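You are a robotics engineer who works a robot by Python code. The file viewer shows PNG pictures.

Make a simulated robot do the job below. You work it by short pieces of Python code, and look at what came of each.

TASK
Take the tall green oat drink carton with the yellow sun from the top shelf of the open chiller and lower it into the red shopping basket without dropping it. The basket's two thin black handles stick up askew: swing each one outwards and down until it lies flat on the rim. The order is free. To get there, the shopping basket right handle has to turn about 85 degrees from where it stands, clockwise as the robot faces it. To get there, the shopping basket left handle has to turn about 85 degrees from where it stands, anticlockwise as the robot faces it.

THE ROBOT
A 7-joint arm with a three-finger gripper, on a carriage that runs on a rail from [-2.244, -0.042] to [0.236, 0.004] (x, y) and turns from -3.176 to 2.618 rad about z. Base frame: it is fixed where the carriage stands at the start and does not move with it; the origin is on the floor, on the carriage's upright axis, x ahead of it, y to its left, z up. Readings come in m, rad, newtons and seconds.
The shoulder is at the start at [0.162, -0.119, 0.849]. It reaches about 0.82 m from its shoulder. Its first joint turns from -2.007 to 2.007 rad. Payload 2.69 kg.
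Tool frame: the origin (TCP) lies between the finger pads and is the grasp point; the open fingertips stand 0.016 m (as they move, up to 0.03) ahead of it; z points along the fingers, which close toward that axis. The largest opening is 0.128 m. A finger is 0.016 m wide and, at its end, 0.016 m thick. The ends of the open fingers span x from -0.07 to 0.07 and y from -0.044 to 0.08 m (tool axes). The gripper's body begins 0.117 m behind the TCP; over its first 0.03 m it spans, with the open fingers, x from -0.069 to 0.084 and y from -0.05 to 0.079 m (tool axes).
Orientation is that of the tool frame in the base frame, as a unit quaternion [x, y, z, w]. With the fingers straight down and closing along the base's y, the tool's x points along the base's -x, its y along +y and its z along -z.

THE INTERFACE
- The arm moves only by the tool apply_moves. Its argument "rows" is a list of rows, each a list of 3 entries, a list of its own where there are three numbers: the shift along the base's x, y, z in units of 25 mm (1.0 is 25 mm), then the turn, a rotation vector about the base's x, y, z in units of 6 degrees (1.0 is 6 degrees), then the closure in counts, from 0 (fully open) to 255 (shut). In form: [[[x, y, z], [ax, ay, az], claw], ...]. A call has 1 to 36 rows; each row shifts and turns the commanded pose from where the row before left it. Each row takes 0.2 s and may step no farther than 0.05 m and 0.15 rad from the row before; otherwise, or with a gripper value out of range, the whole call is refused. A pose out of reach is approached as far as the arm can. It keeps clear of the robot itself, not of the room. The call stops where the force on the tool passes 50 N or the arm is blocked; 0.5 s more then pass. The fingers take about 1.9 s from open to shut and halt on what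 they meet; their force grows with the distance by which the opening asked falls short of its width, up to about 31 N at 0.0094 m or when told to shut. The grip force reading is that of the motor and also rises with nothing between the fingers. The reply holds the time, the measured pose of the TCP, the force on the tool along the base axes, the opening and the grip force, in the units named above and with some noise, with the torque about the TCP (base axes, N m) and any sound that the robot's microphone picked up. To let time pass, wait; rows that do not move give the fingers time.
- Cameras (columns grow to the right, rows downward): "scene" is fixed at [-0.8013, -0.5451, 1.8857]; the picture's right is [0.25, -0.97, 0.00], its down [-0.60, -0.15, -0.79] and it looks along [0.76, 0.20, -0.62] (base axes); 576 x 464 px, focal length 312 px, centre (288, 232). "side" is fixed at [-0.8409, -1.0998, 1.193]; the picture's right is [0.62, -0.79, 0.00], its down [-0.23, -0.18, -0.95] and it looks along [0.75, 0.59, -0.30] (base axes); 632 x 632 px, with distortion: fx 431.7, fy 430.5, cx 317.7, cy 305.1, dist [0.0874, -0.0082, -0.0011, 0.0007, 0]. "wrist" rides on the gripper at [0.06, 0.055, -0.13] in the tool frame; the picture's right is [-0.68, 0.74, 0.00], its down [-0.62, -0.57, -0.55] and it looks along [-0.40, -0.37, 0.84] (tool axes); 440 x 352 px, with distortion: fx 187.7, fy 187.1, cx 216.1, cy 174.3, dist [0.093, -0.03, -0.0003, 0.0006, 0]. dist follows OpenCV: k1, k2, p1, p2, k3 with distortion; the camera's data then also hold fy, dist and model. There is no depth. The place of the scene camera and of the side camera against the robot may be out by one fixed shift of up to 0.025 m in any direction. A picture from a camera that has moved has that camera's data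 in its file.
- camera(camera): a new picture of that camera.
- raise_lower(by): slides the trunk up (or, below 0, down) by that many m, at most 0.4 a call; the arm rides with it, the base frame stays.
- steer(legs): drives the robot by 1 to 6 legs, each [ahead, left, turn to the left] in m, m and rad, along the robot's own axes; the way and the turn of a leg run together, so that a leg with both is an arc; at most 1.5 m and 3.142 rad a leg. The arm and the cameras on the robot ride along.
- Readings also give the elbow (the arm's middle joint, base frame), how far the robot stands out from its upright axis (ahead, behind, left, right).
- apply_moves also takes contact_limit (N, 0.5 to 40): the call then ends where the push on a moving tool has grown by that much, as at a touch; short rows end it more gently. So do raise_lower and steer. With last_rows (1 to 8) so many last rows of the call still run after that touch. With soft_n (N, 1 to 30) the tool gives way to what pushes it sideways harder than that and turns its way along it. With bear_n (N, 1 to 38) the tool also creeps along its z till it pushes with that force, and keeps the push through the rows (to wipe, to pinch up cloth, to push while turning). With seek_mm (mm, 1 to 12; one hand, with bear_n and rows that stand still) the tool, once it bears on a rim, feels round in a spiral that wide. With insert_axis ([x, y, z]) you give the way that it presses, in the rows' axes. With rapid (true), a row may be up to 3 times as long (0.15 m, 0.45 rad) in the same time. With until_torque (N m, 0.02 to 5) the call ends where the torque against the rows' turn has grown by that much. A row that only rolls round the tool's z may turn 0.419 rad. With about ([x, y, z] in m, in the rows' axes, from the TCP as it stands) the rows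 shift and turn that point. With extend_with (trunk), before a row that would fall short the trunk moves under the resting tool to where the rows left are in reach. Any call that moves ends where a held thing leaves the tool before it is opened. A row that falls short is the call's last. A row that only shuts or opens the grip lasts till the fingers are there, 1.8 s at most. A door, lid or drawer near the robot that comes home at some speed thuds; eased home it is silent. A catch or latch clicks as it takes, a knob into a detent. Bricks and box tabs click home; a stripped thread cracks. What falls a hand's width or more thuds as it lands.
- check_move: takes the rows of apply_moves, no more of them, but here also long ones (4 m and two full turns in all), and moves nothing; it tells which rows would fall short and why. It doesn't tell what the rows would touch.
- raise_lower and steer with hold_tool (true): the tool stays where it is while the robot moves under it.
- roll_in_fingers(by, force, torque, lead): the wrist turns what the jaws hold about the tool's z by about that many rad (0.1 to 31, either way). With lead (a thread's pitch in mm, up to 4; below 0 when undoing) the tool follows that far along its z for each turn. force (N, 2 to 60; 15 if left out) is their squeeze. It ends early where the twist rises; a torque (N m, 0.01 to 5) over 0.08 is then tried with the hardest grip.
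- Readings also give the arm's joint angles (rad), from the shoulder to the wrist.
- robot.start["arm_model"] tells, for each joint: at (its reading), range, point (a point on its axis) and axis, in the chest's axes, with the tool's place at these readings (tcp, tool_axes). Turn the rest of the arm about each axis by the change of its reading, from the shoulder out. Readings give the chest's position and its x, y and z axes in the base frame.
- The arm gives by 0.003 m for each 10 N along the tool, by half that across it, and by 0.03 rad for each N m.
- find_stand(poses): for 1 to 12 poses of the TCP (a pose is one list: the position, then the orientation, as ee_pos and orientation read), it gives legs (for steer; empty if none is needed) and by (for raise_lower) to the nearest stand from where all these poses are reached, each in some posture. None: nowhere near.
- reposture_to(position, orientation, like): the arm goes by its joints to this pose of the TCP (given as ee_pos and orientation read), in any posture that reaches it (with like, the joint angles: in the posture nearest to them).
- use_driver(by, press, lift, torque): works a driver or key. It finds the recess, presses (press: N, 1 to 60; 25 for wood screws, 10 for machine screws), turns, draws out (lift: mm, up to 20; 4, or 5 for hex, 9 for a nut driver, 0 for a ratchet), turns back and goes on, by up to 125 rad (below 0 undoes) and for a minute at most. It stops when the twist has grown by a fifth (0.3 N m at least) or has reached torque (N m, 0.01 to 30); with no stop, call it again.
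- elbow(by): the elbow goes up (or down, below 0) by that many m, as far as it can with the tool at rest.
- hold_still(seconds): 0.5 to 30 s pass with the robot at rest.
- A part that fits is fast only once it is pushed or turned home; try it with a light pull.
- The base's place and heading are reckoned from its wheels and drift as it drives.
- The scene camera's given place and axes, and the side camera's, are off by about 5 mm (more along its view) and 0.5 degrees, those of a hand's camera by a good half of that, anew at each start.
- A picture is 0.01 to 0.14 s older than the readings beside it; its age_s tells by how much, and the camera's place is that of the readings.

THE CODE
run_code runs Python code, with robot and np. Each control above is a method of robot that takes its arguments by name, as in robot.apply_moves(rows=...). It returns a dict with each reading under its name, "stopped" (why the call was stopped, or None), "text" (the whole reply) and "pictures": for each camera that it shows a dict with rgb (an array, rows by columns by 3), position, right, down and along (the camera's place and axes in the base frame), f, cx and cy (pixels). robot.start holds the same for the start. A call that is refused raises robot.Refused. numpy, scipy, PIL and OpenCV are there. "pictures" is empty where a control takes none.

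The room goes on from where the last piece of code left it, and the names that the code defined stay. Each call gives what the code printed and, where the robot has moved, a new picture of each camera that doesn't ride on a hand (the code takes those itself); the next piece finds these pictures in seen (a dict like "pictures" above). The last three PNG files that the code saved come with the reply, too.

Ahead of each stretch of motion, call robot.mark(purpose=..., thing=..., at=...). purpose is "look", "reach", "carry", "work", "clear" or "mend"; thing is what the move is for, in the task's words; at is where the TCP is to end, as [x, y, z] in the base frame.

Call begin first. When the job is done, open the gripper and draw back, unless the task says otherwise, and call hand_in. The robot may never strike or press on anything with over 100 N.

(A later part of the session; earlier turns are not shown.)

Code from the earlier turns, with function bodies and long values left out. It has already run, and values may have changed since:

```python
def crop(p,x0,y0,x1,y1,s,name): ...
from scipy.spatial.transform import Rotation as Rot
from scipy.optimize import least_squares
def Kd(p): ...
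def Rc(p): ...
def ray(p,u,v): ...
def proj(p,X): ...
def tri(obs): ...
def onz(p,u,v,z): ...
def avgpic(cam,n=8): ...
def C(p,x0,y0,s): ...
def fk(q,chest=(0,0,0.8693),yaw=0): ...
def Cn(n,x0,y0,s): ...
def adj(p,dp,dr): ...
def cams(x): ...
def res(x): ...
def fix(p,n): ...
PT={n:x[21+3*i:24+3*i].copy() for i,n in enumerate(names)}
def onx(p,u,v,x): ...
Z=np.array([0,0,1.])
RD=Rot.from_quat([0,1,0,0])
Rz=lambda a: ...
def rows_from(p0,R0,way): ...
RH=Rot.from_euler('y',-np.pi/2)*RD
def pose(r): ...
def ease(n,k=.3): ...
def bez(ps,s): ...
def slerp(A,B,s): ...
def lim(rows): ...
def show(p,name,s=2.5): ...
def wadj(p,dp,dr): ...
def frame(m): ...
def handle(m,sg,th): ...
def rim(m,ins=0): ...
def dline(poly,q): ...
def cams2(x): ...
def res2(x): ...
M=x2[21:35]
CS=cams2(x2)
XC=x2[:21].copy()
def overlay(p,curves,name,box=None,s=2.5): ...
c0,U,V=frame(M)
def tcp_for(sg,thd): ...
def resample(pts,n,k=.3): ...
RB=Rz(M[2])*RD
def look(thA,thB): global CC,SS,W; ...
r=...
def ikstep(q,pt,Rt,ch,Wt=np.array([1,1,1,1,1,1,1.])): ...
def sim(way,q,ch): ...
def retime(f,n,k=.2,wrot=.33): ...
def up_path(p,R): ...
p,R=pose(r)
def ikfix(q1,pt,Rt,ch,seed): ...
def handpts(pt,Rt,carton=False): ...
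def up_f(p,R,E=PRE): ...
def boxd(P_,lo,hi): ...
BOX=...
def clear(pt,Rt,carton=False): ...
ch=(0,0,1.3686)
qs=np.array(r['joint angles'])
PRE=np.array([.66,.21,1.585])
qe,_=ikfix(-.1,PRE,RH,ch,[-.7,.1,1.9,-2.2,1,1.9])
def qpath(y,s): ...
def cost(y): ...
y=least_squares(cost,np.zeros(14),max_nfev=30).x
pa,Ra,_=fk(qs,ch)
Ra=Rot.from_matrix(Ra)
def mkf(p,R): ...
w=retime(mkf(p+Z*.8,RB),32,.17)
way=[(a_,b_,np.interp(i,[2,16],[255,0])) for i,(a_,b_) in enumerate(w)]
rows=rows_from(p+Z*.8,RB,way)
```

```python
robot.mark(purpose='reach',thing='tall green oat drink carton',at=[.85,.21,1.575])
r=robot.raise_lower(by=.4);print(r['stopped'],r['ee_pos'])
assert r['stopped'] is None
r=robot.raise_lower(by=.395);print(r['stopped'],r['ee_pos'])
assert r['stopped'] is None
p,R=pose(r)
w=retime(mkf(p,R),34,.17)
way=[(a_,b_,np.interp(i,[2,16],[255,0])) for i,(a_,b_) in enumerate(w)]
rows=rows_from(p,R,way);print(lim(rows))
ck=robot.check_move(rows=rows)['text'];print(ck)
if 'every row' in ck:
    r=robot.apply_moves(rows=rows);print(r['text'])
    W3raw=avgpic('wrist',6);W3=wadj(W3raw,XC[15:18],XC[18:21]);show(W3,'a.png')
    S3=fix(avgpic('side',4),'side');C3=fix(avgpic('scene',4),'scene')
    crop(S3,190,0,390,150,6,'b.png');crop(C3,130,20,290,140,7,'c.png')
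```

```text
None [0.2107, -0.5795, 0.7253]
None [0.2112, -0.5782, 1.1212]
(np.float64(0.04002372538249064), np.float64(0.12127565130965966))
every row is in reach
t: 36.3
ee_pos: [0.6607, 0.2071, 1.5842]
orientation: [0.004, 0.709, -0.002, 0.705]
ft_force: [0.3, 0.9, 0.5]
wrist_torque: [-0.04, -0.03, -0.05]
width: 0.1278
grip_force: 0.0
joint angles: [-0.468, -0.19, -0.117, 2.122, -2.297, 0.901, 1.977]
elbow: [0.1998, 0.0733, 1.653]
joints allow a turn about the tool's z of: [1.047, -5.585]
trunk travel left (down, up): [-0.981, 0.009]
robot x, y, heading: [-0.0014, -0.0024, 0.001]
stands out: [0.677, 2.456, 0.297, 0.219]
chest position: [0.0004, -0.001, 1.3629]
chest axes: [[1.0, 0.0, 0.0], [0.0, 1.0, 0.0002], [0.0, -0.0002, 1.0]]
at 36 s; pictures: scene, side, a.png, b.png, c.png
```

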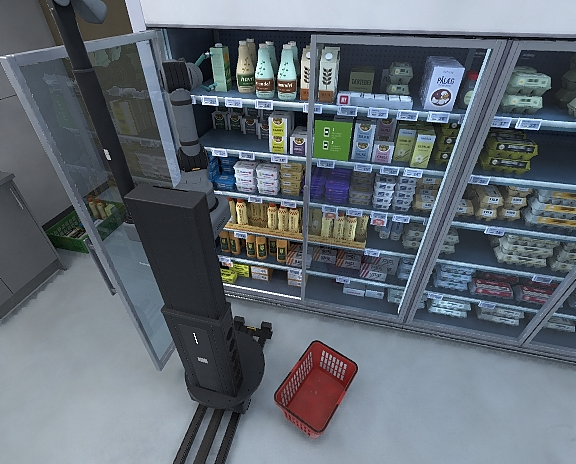

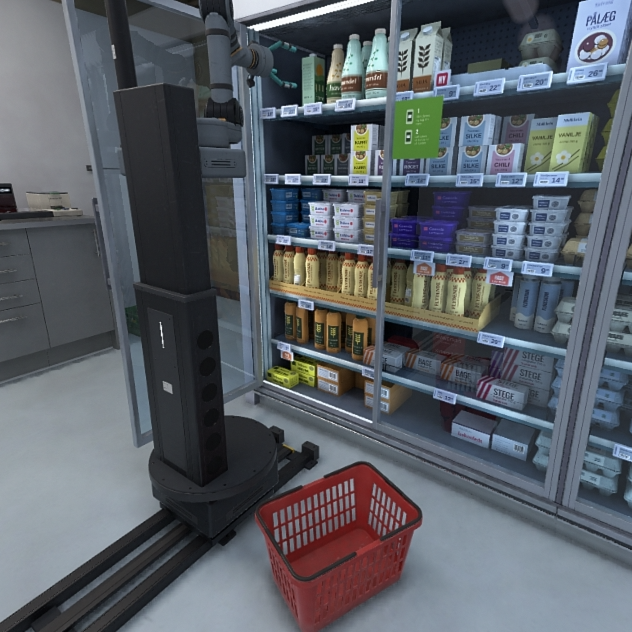

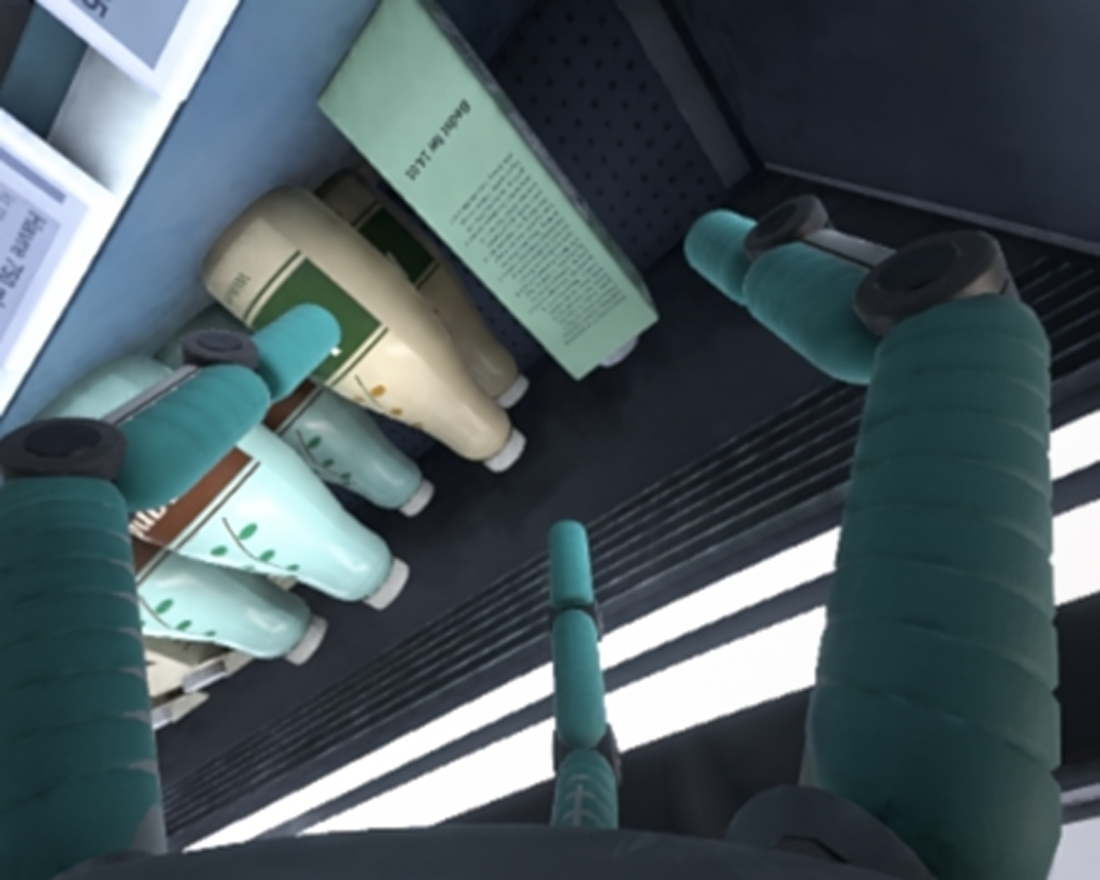

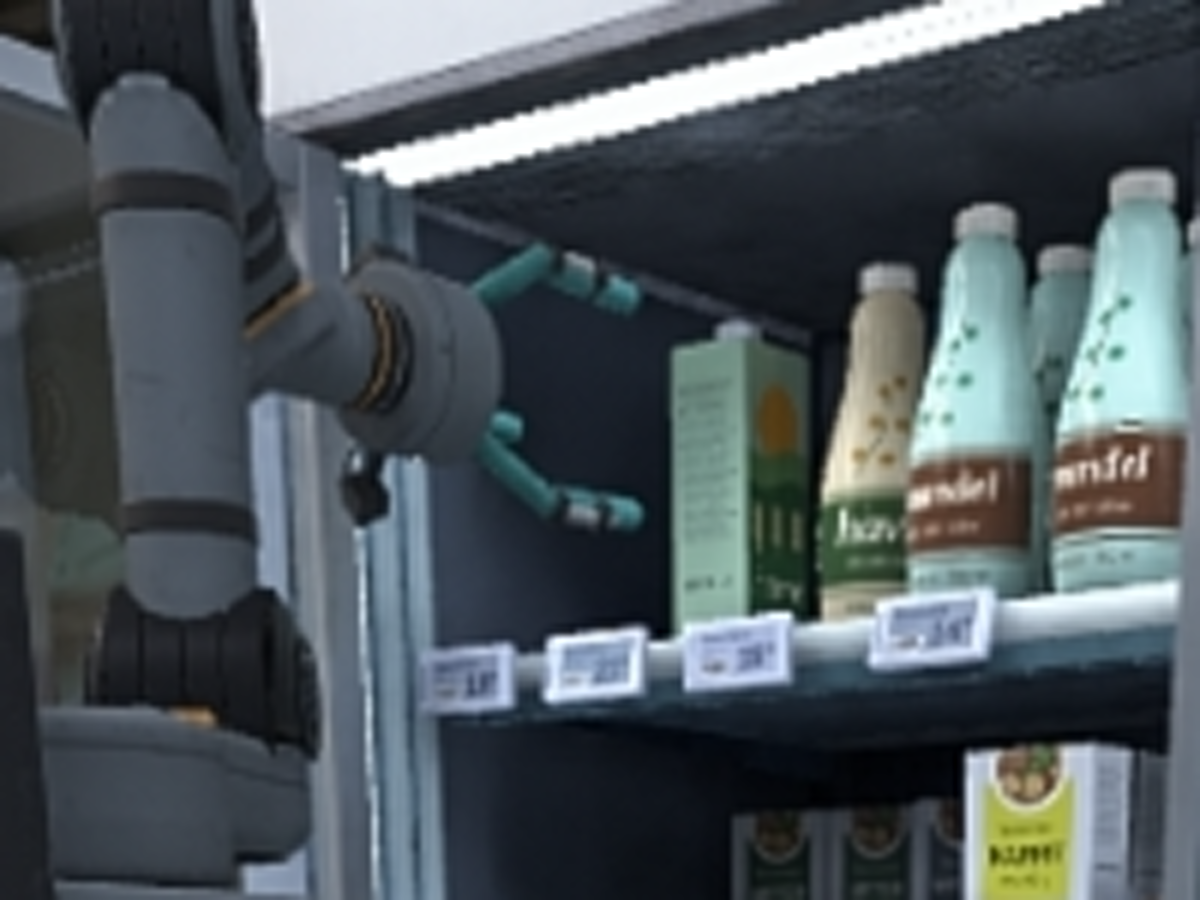

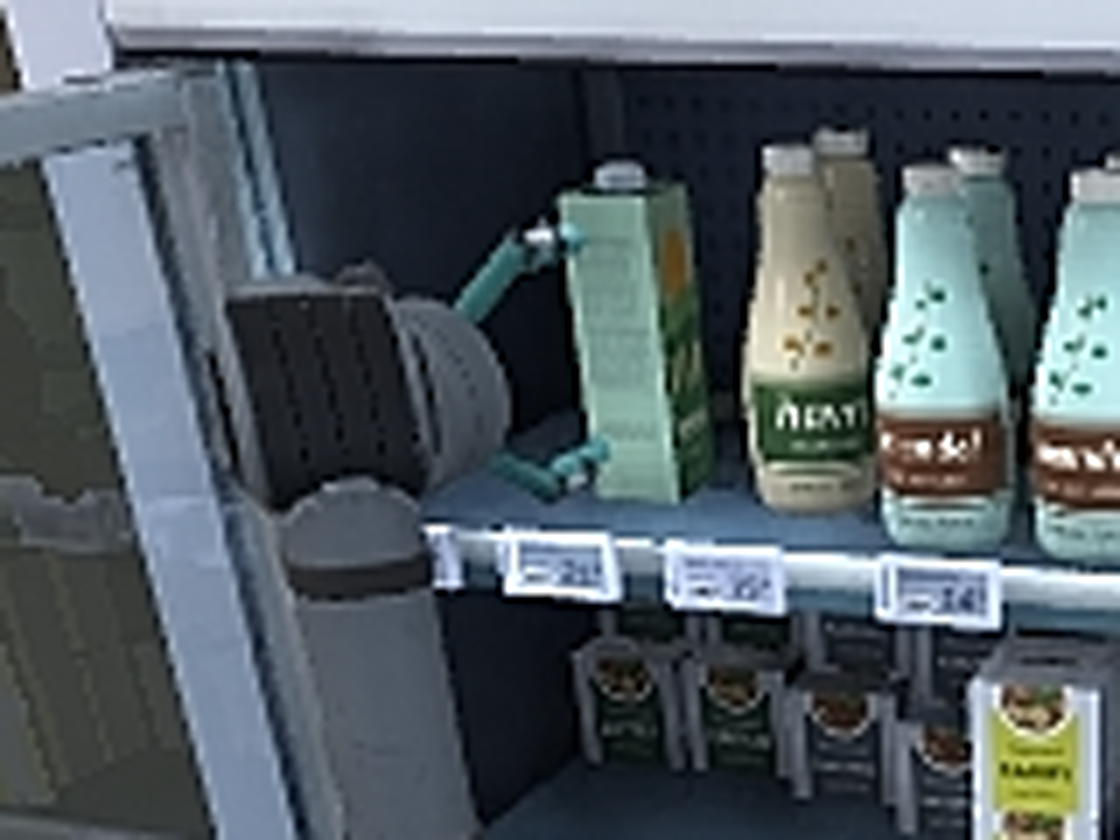

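```python
p,R=pose(r)
a=Cn('scene',160,20,7);b=Cn('side',230,0,6);d3=Cn('w',0,0,2.5);a3=Cn('scene',130,20,7);b3=Cn('side',190,0,6)
# box: front-centre x,y, yaw, z0, w,d,h
def corner(m,i,j,k):
    uu=np.array([np.cos(m[2]),np.sin(m[2]),0]);vv=np.array([-uu[1],uu[0],0])
    return np.array([m[0],m[1],m[3]])+uu*m[5]*i+vv*m[4]/2*j+Z*m[6]*k
CO=[((0,1,1),a(349,198)),((0,-1,1),a(436,199)),((1,-1,1),a(474,184)),((0,1,0),a(386,497)),((0,-1,0),a(468,502)),((1,-1,0),a(503,470)),
    ((0,1,1),b(432,350)),((0,-1,1),b(505,338)),((1,-1,1),b(570,356)),
    ((0,-1,0),d3(318,103)),((0,-1,1),d3(578,380)),((0,1,1),d3(659,316)),((1,1,1),d3(640,272))]
ED=[((0,1,0),(0,1,1),d3(420,0)),((0,1,0),(0,1,1),d3(540,165)),((0,1,0),(0,-1,0),d3(385,0)),((1,1,0),(1,1,1),d3(437,0))]
FT=[([-.0624,-.036,.012],b3(626,298)),([.0624,-.036,.012],b3(628,514)),([0,.072,.012],b3(508,427)),([-.0624,-.036,.012],a3(574,236)),([.0624,-.036,.012],a3(597,450))]
FP=dict(b1=[a(578,160),b(648,278),d3(507,451)],b2=[a(720,180),b(746,221),d3(388,585)],b3=[a(889,186),b(902,188),d3(308,640)])
def cams3(x): return dict(scene=adj(CS['scene'],x[0:3],x[3:6]),side=adj(CS['side'],x[6:9],x[9:12]),w=adj(W3,x[12:15],x[15:18]))
def res3(x):
    cs=cams3(x);m=x[18:25];o=[x[0:3]/.004,x[3:6]/.004,x[6:9]/.004,x[9:12]/.004,x[12:15]/.002,x[15:18]/.005]
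    for c_,(cn,U_,V_) in CO:o.append((proj(cs[cn],corner(m,*c_))[0]-[U_,V_])/.5)
    for c1,c2,(cn,U_,V_) in ED:o.append([dline(proj(cs[cn],np.linspace(corner(m,*c1),corner(m,*c2),10)),np.array([U_,V_]))/.5])
    for f,(cn,U_,V_) in FT:o.append((proj(cs[cn],p+R.apply(f))[0]-[U_,V_])/.5)
    for i,ob in enumerate(FP.values()):
        for cn,U_,V_ in ob:o.append((proj(cs[cn],x[25+3*i:28+3*i])[0]-[U_,V_])/.7)
    return np.concatenate(o)
s3=least_squares(res3,np.r_[np.zeros(18),.82,.22,0,1.46,.064,.077,.2,PT['bot1cap'],PT['bot2cap'],PT['bot3']],x_scale=.01);CB=s3.x[18:25]
print(s3.cost,s3.x[:18].reshape(-1,3),CB,np.degrees(CB[2]),s3.x[25:].reshape(-1,3))
print(np.sqrt(np.diag(np.linalg.inv(s3.jac.T@s3.jac)))[18:25])
def boxl(m): return [np.linspace(corner(m,*c1),corner(m,*c2),8) for c1 in [(i,j,k) for i in(0,1) for j in(-1,1) for k in(0,1)] for c2 in [(i,j,k) for i in(0,1) for j in(-1,1) for k in(0,1)] if c1<c2 and sum(x_!=y_ for x_,y_ in zip(c1,c2))==1]
c3=cams3(s3.x);overlay(c3['w'],boxl(CB),'a.png')
print('lip',onx(c3['w'],180/2.5,100/2.5,.705),onx(c3['w'],60/2.5,310/2.5,.705))
```

```text
18.99907596655262 [[-0.0014 -0.0004 -0.0018]
 [-0.004   0.0024  0.0004]
 [ 0.0008  0.0006 -0.0007]
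 [-0.0024  0.002  -0.0003]
 [ 0.001  -0.0016 -0.001 ]
 [-0.0012 -0.0071 -0.0012]] [0.8147 0.2163 0.0448 1.4532 0.0648 0.0812 0.197 ] 2.5649295855178376 [[ 0.8486  0.0867  1.6767]
 [ 0.7799 -0.0397  1.676 ]
 [ 0.7826 -0.1526  1.6757]]
[0.0026 0.0017 0.011  0.0015 0.0007 0.0019 0.0015]
lip [0.705  0.1861 1.4557] [0.705  0.0914 1.4557]
at 36 s; pictures: a.png
```

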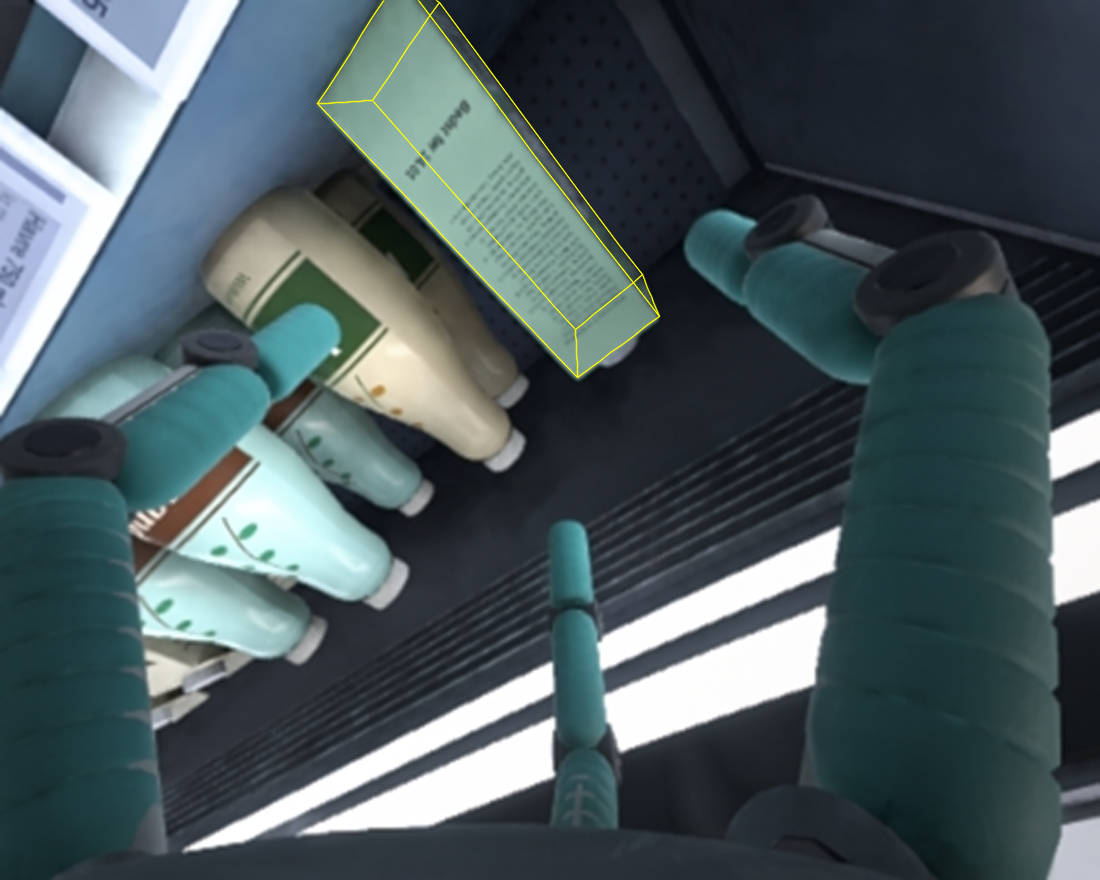

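```python
cu=np.array([np.cos(CB[2]),np.sin(CB[2]),0]);cvv=np.array([-cu[1],cu[0],0])
G=np.array([CB[0],CB[1],1.562])+cu*.039-cvv*.0135
RGp=Rz(CB[2])*RH
way=[(bez([p,G-cu*.12-cvv*.005+Z*.003,G-cu*.05-cvv*.004,G],s),slerp(R,RGp,min(1,s*2.5)),0) for s in ease(14)]
rows=rows_from(p,R,way);print(G,lim(rows))
ck=robot.check_move(rows=rows)['text'];print(ck)
if 'every row' in ck:
    robot.mark(purpose='reach',thing='tall green oat drink carton',at=G.tolist())
    r=robot.apply_moves(rows=rows);print(r['text'])
    W4=wadj(avgpic('wrist',3),XC[15:18],XC[18:21]);overlay(W4,boxl(CB),'a.png')
    S4=avgpic('side',3);C4=avgpic('scene',3)
    crop(S4,190,0,390,150,6,'b.png');crop(C4,130,20,290,140,7,'c.png')
```

```text
[0.8542 0.2046 1.562 ] (np.float64(0.02131046738187614), np.float64(0.0132357307164584))
every row is in reach
t: 39.5
ee_pos: [0.8536, 0.207, 1.5646]
orientation: [-0.017, 0.704, 0.016, 0.71]
ft_force: [0.9, 0.1, -0.3]
wrist_torque: [-0.02, 0.04, -0.02]
width: 0.1278
grip_force: 0.0
joint angles: [-0.218, -0.197, 0.475, 1.419, -2.423, 0.567, 2.189]
elbow: [0.3615, 0.1, 1.6002]
joints allow a turn about the tool's z of: [2.269, -5.585]
trunk travel left (down, up): [-0.981, 0.009]
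robot x, y, heading: [-0.0014, -0.0024, 0.001]
stands out: [0.873, 2.456, 0.291, 0.219]
chest position: [0.0003, -0.0008, 1.3629]
chest axes: [[1.0, 0.0, 0.0001], [0.0, 1.0, 0.0], [-0.0001, 0.0, 1.0]]
at 39 s; pictures: scene, side, a.png, b.png, c.png
```

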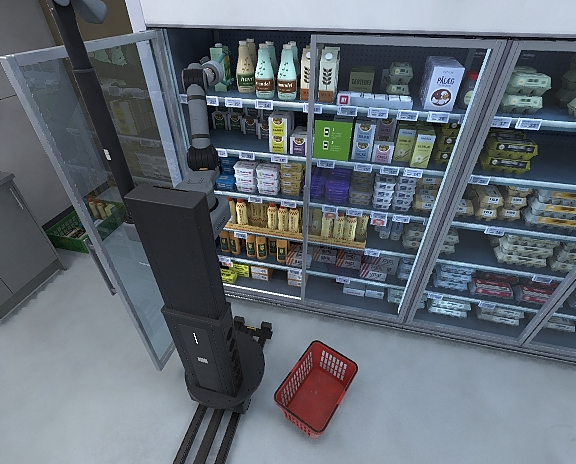

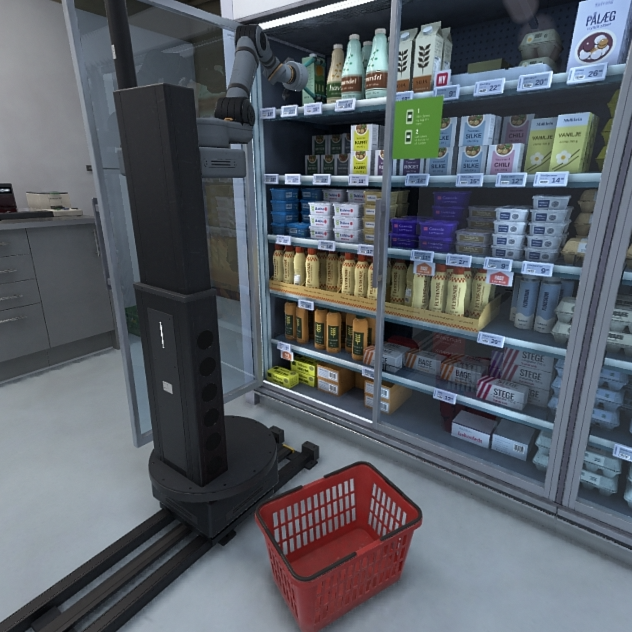

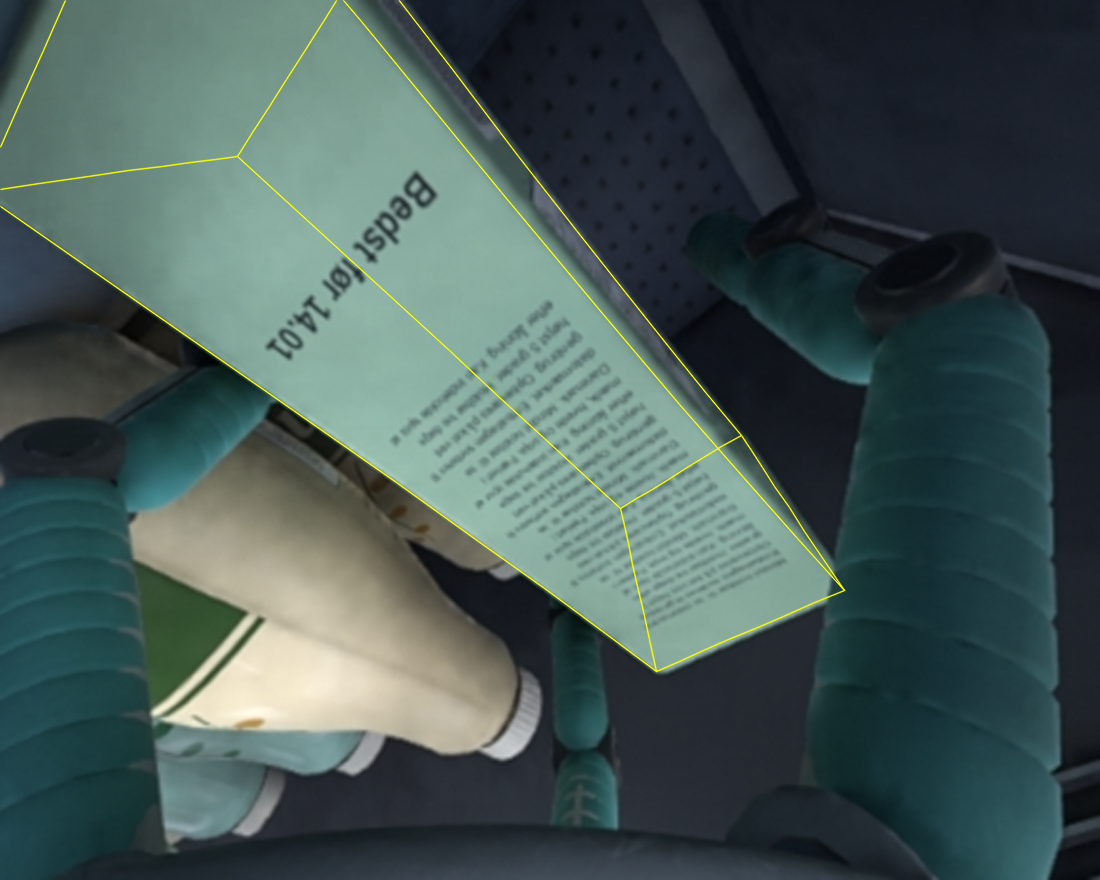

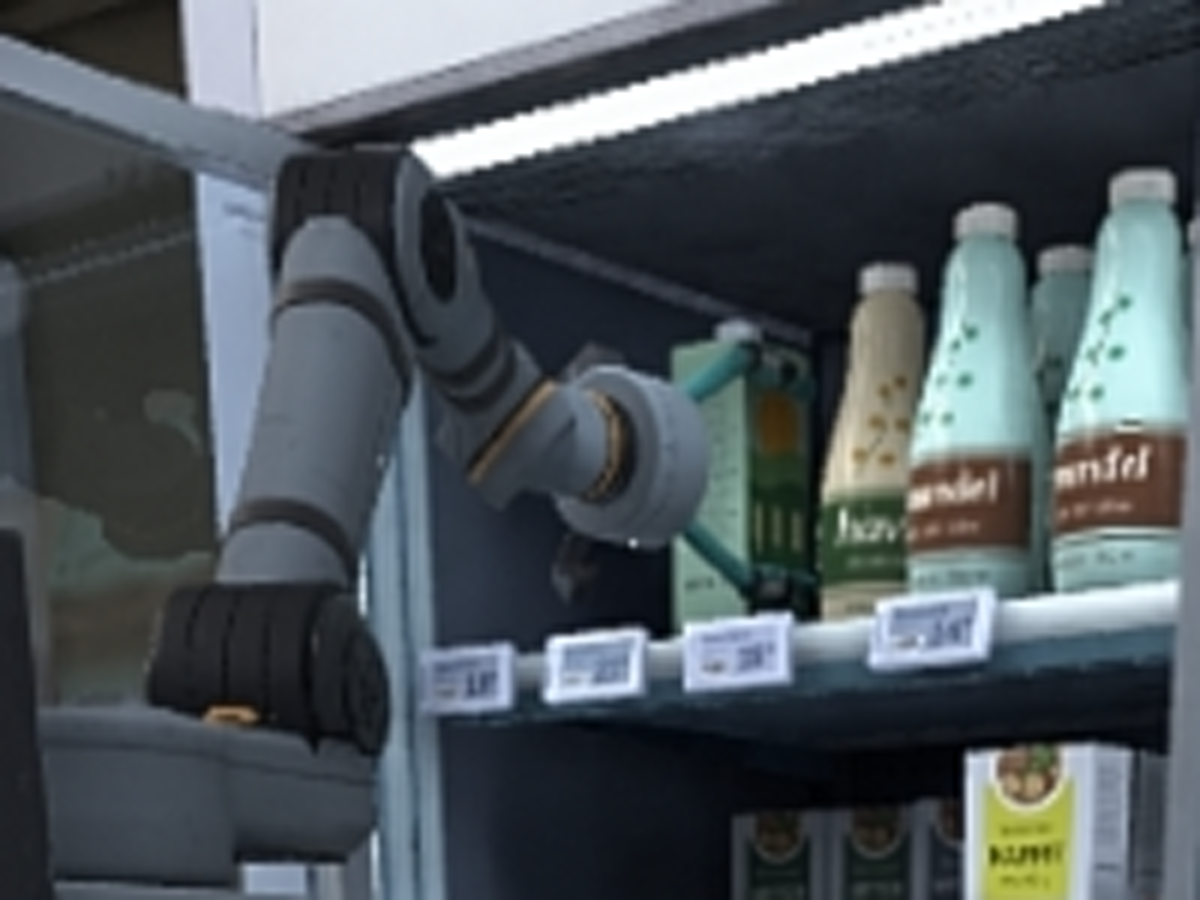

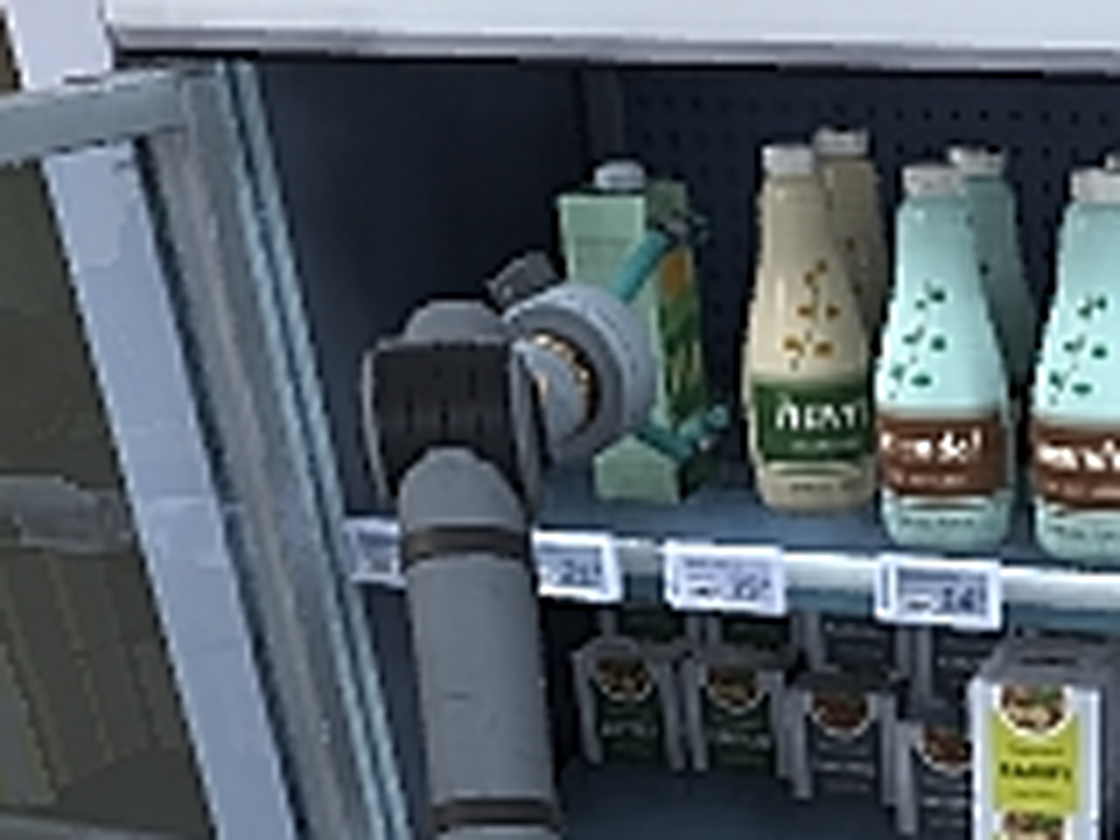

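```python
r=robot.apply_moves(rows=[[[0,-.06,-.06],[0,0,0],35],[[0,0,0],[0,0,0],255],[[0,0,0],[0,0,0],255]]);print(r['text'])
W5=wadj(avgpic('wrist',3),XC[15:18],XC[18:21]);overlay(W5,boxl(CB),'a.png')
pG,RGr=pose(r)
```

```text
t: 40.7
ee_pos: [0.8537, 0.2046, 1.5632]
orientation: [-0.017, 0.704, 0.017, 0.71]
ft_force: [-1.9, 0.2, -0.2]
mean force: [-0.18, -0.16, 0.26]
wrist_torque: [-0.02, -0.16, -0.04]
width: 0.0931
grip_force: 30.2
joint angles: [-0.209, -0.204, 0.473, 1.429, -2.429, 0.571, 2.197]
elbow: [0.3646, 0.099, 1.6021]
joints allow a turn about the tool's z of: [2.269, -5.76]
trunk travel left (down, up): [-0.981, 0.009]
robot x, y, heading: [-0.0014, -0.0024, 0.001]
stands out: [0.882, 2.456, 0.276, 0.219]
chest position: [0.0003, -0.001, 1.3629]
chest axes: [[1.0, 0.0, 0.0], [0.0, 1.0, 0.0001], [0.0, -0.0001, 1.0]]
at 41 s; pictures: scene, side, a.png
```

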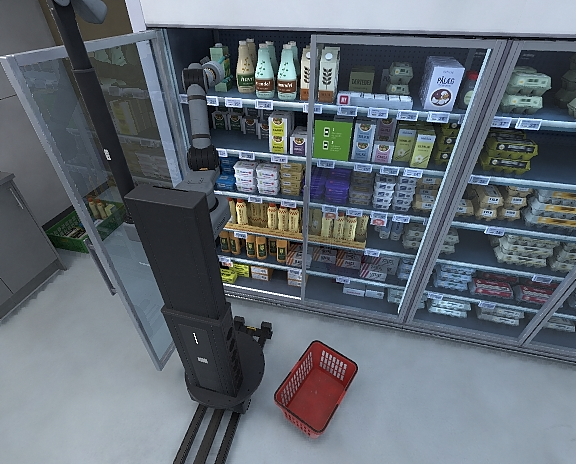

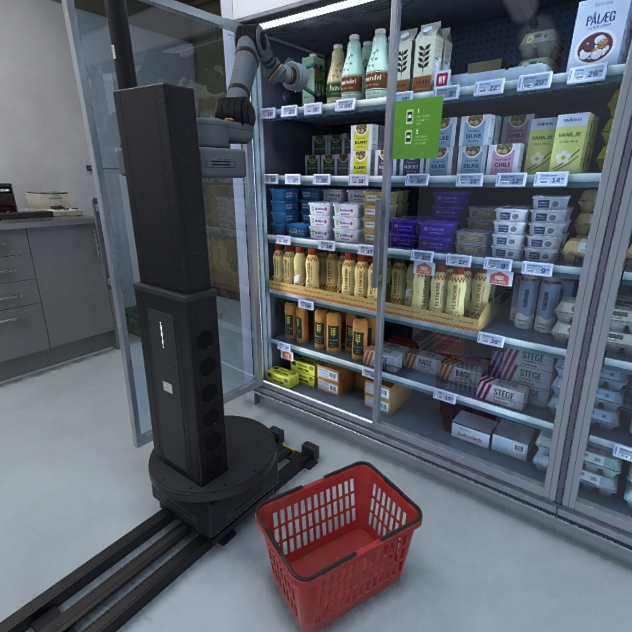

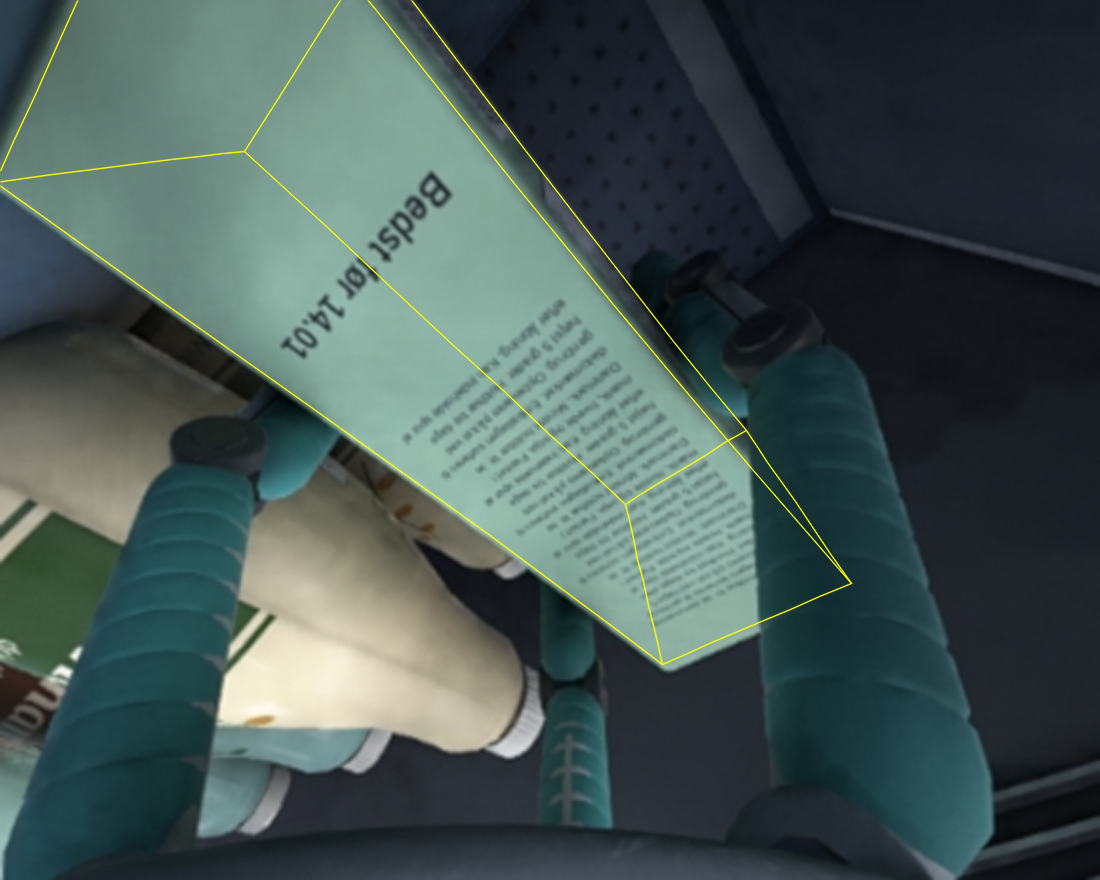

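```python
robot.mark(purpose='carry',thing='tall green oat drink carton',at=[float(c0[0]),float(c0[1]),.05])
E1=pG+Z*.03-cu*.04
way=[(bez([pG,pG+Z*.028,E1],s),RGr,255) for s in ease(7)]
r=robot.apply_moves(rows=rows_from(pG,RGr,way));print(r['text'])
BL=[RGr.inv().apply(l_-pG) for l_ in boxl(CB)]
def held():
    global W
    p_,R_=pose(r);W=wadj(avgpic('wrist',3),XC[15:18],XC[18:21]);overlay(W,[p_+R_.apply(l_) for l_ in BL],'a.png')
held();crop(avgpic('side',3),190,0,390,150,6,'b.png')
print(np.concatenate(BL).min(0),np.concatenate(BL).max(0))
```

```text
t: 42.7
ee_pos: [0.8168, 0.2024, 1.5905]
orientation: [-0.02, 0.705, 0.015, 0.709]
ft_force: [-0.2, 0.5, -11.1]
wrist_torque: [-0.15, -0.01, 0.0]
width: 0.0931
grip_force: 29.2
joint angles: [-0.239, -0.199, 0.319, 1.55, -2.344, 0.567, 2.108]
elbow: [0.3243, 0.0912, 1.6235]
joints allow a turn about the tool's z of: [2.269, -5.76]
trunk travel left (down, up): [-0.981, 0.009]
robot x, y, heading: [-0.0014, -0.0024, 0.001]
stands out: [0.845, 2.456, 0.274, 0.218]
chest position: [0.0008, 0.0002, 1.3631]
chest axes: [[1.0, 0.0, -0.0014], [0.0, 1.0, -0.0003], [0.0014, 0.0003, 1.0]]
[-0.0873 -0.0191 -0.0395] [0.1104 0.046  0.0436]
at 43 s; pictures: scene, side, a.png, b.png
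```

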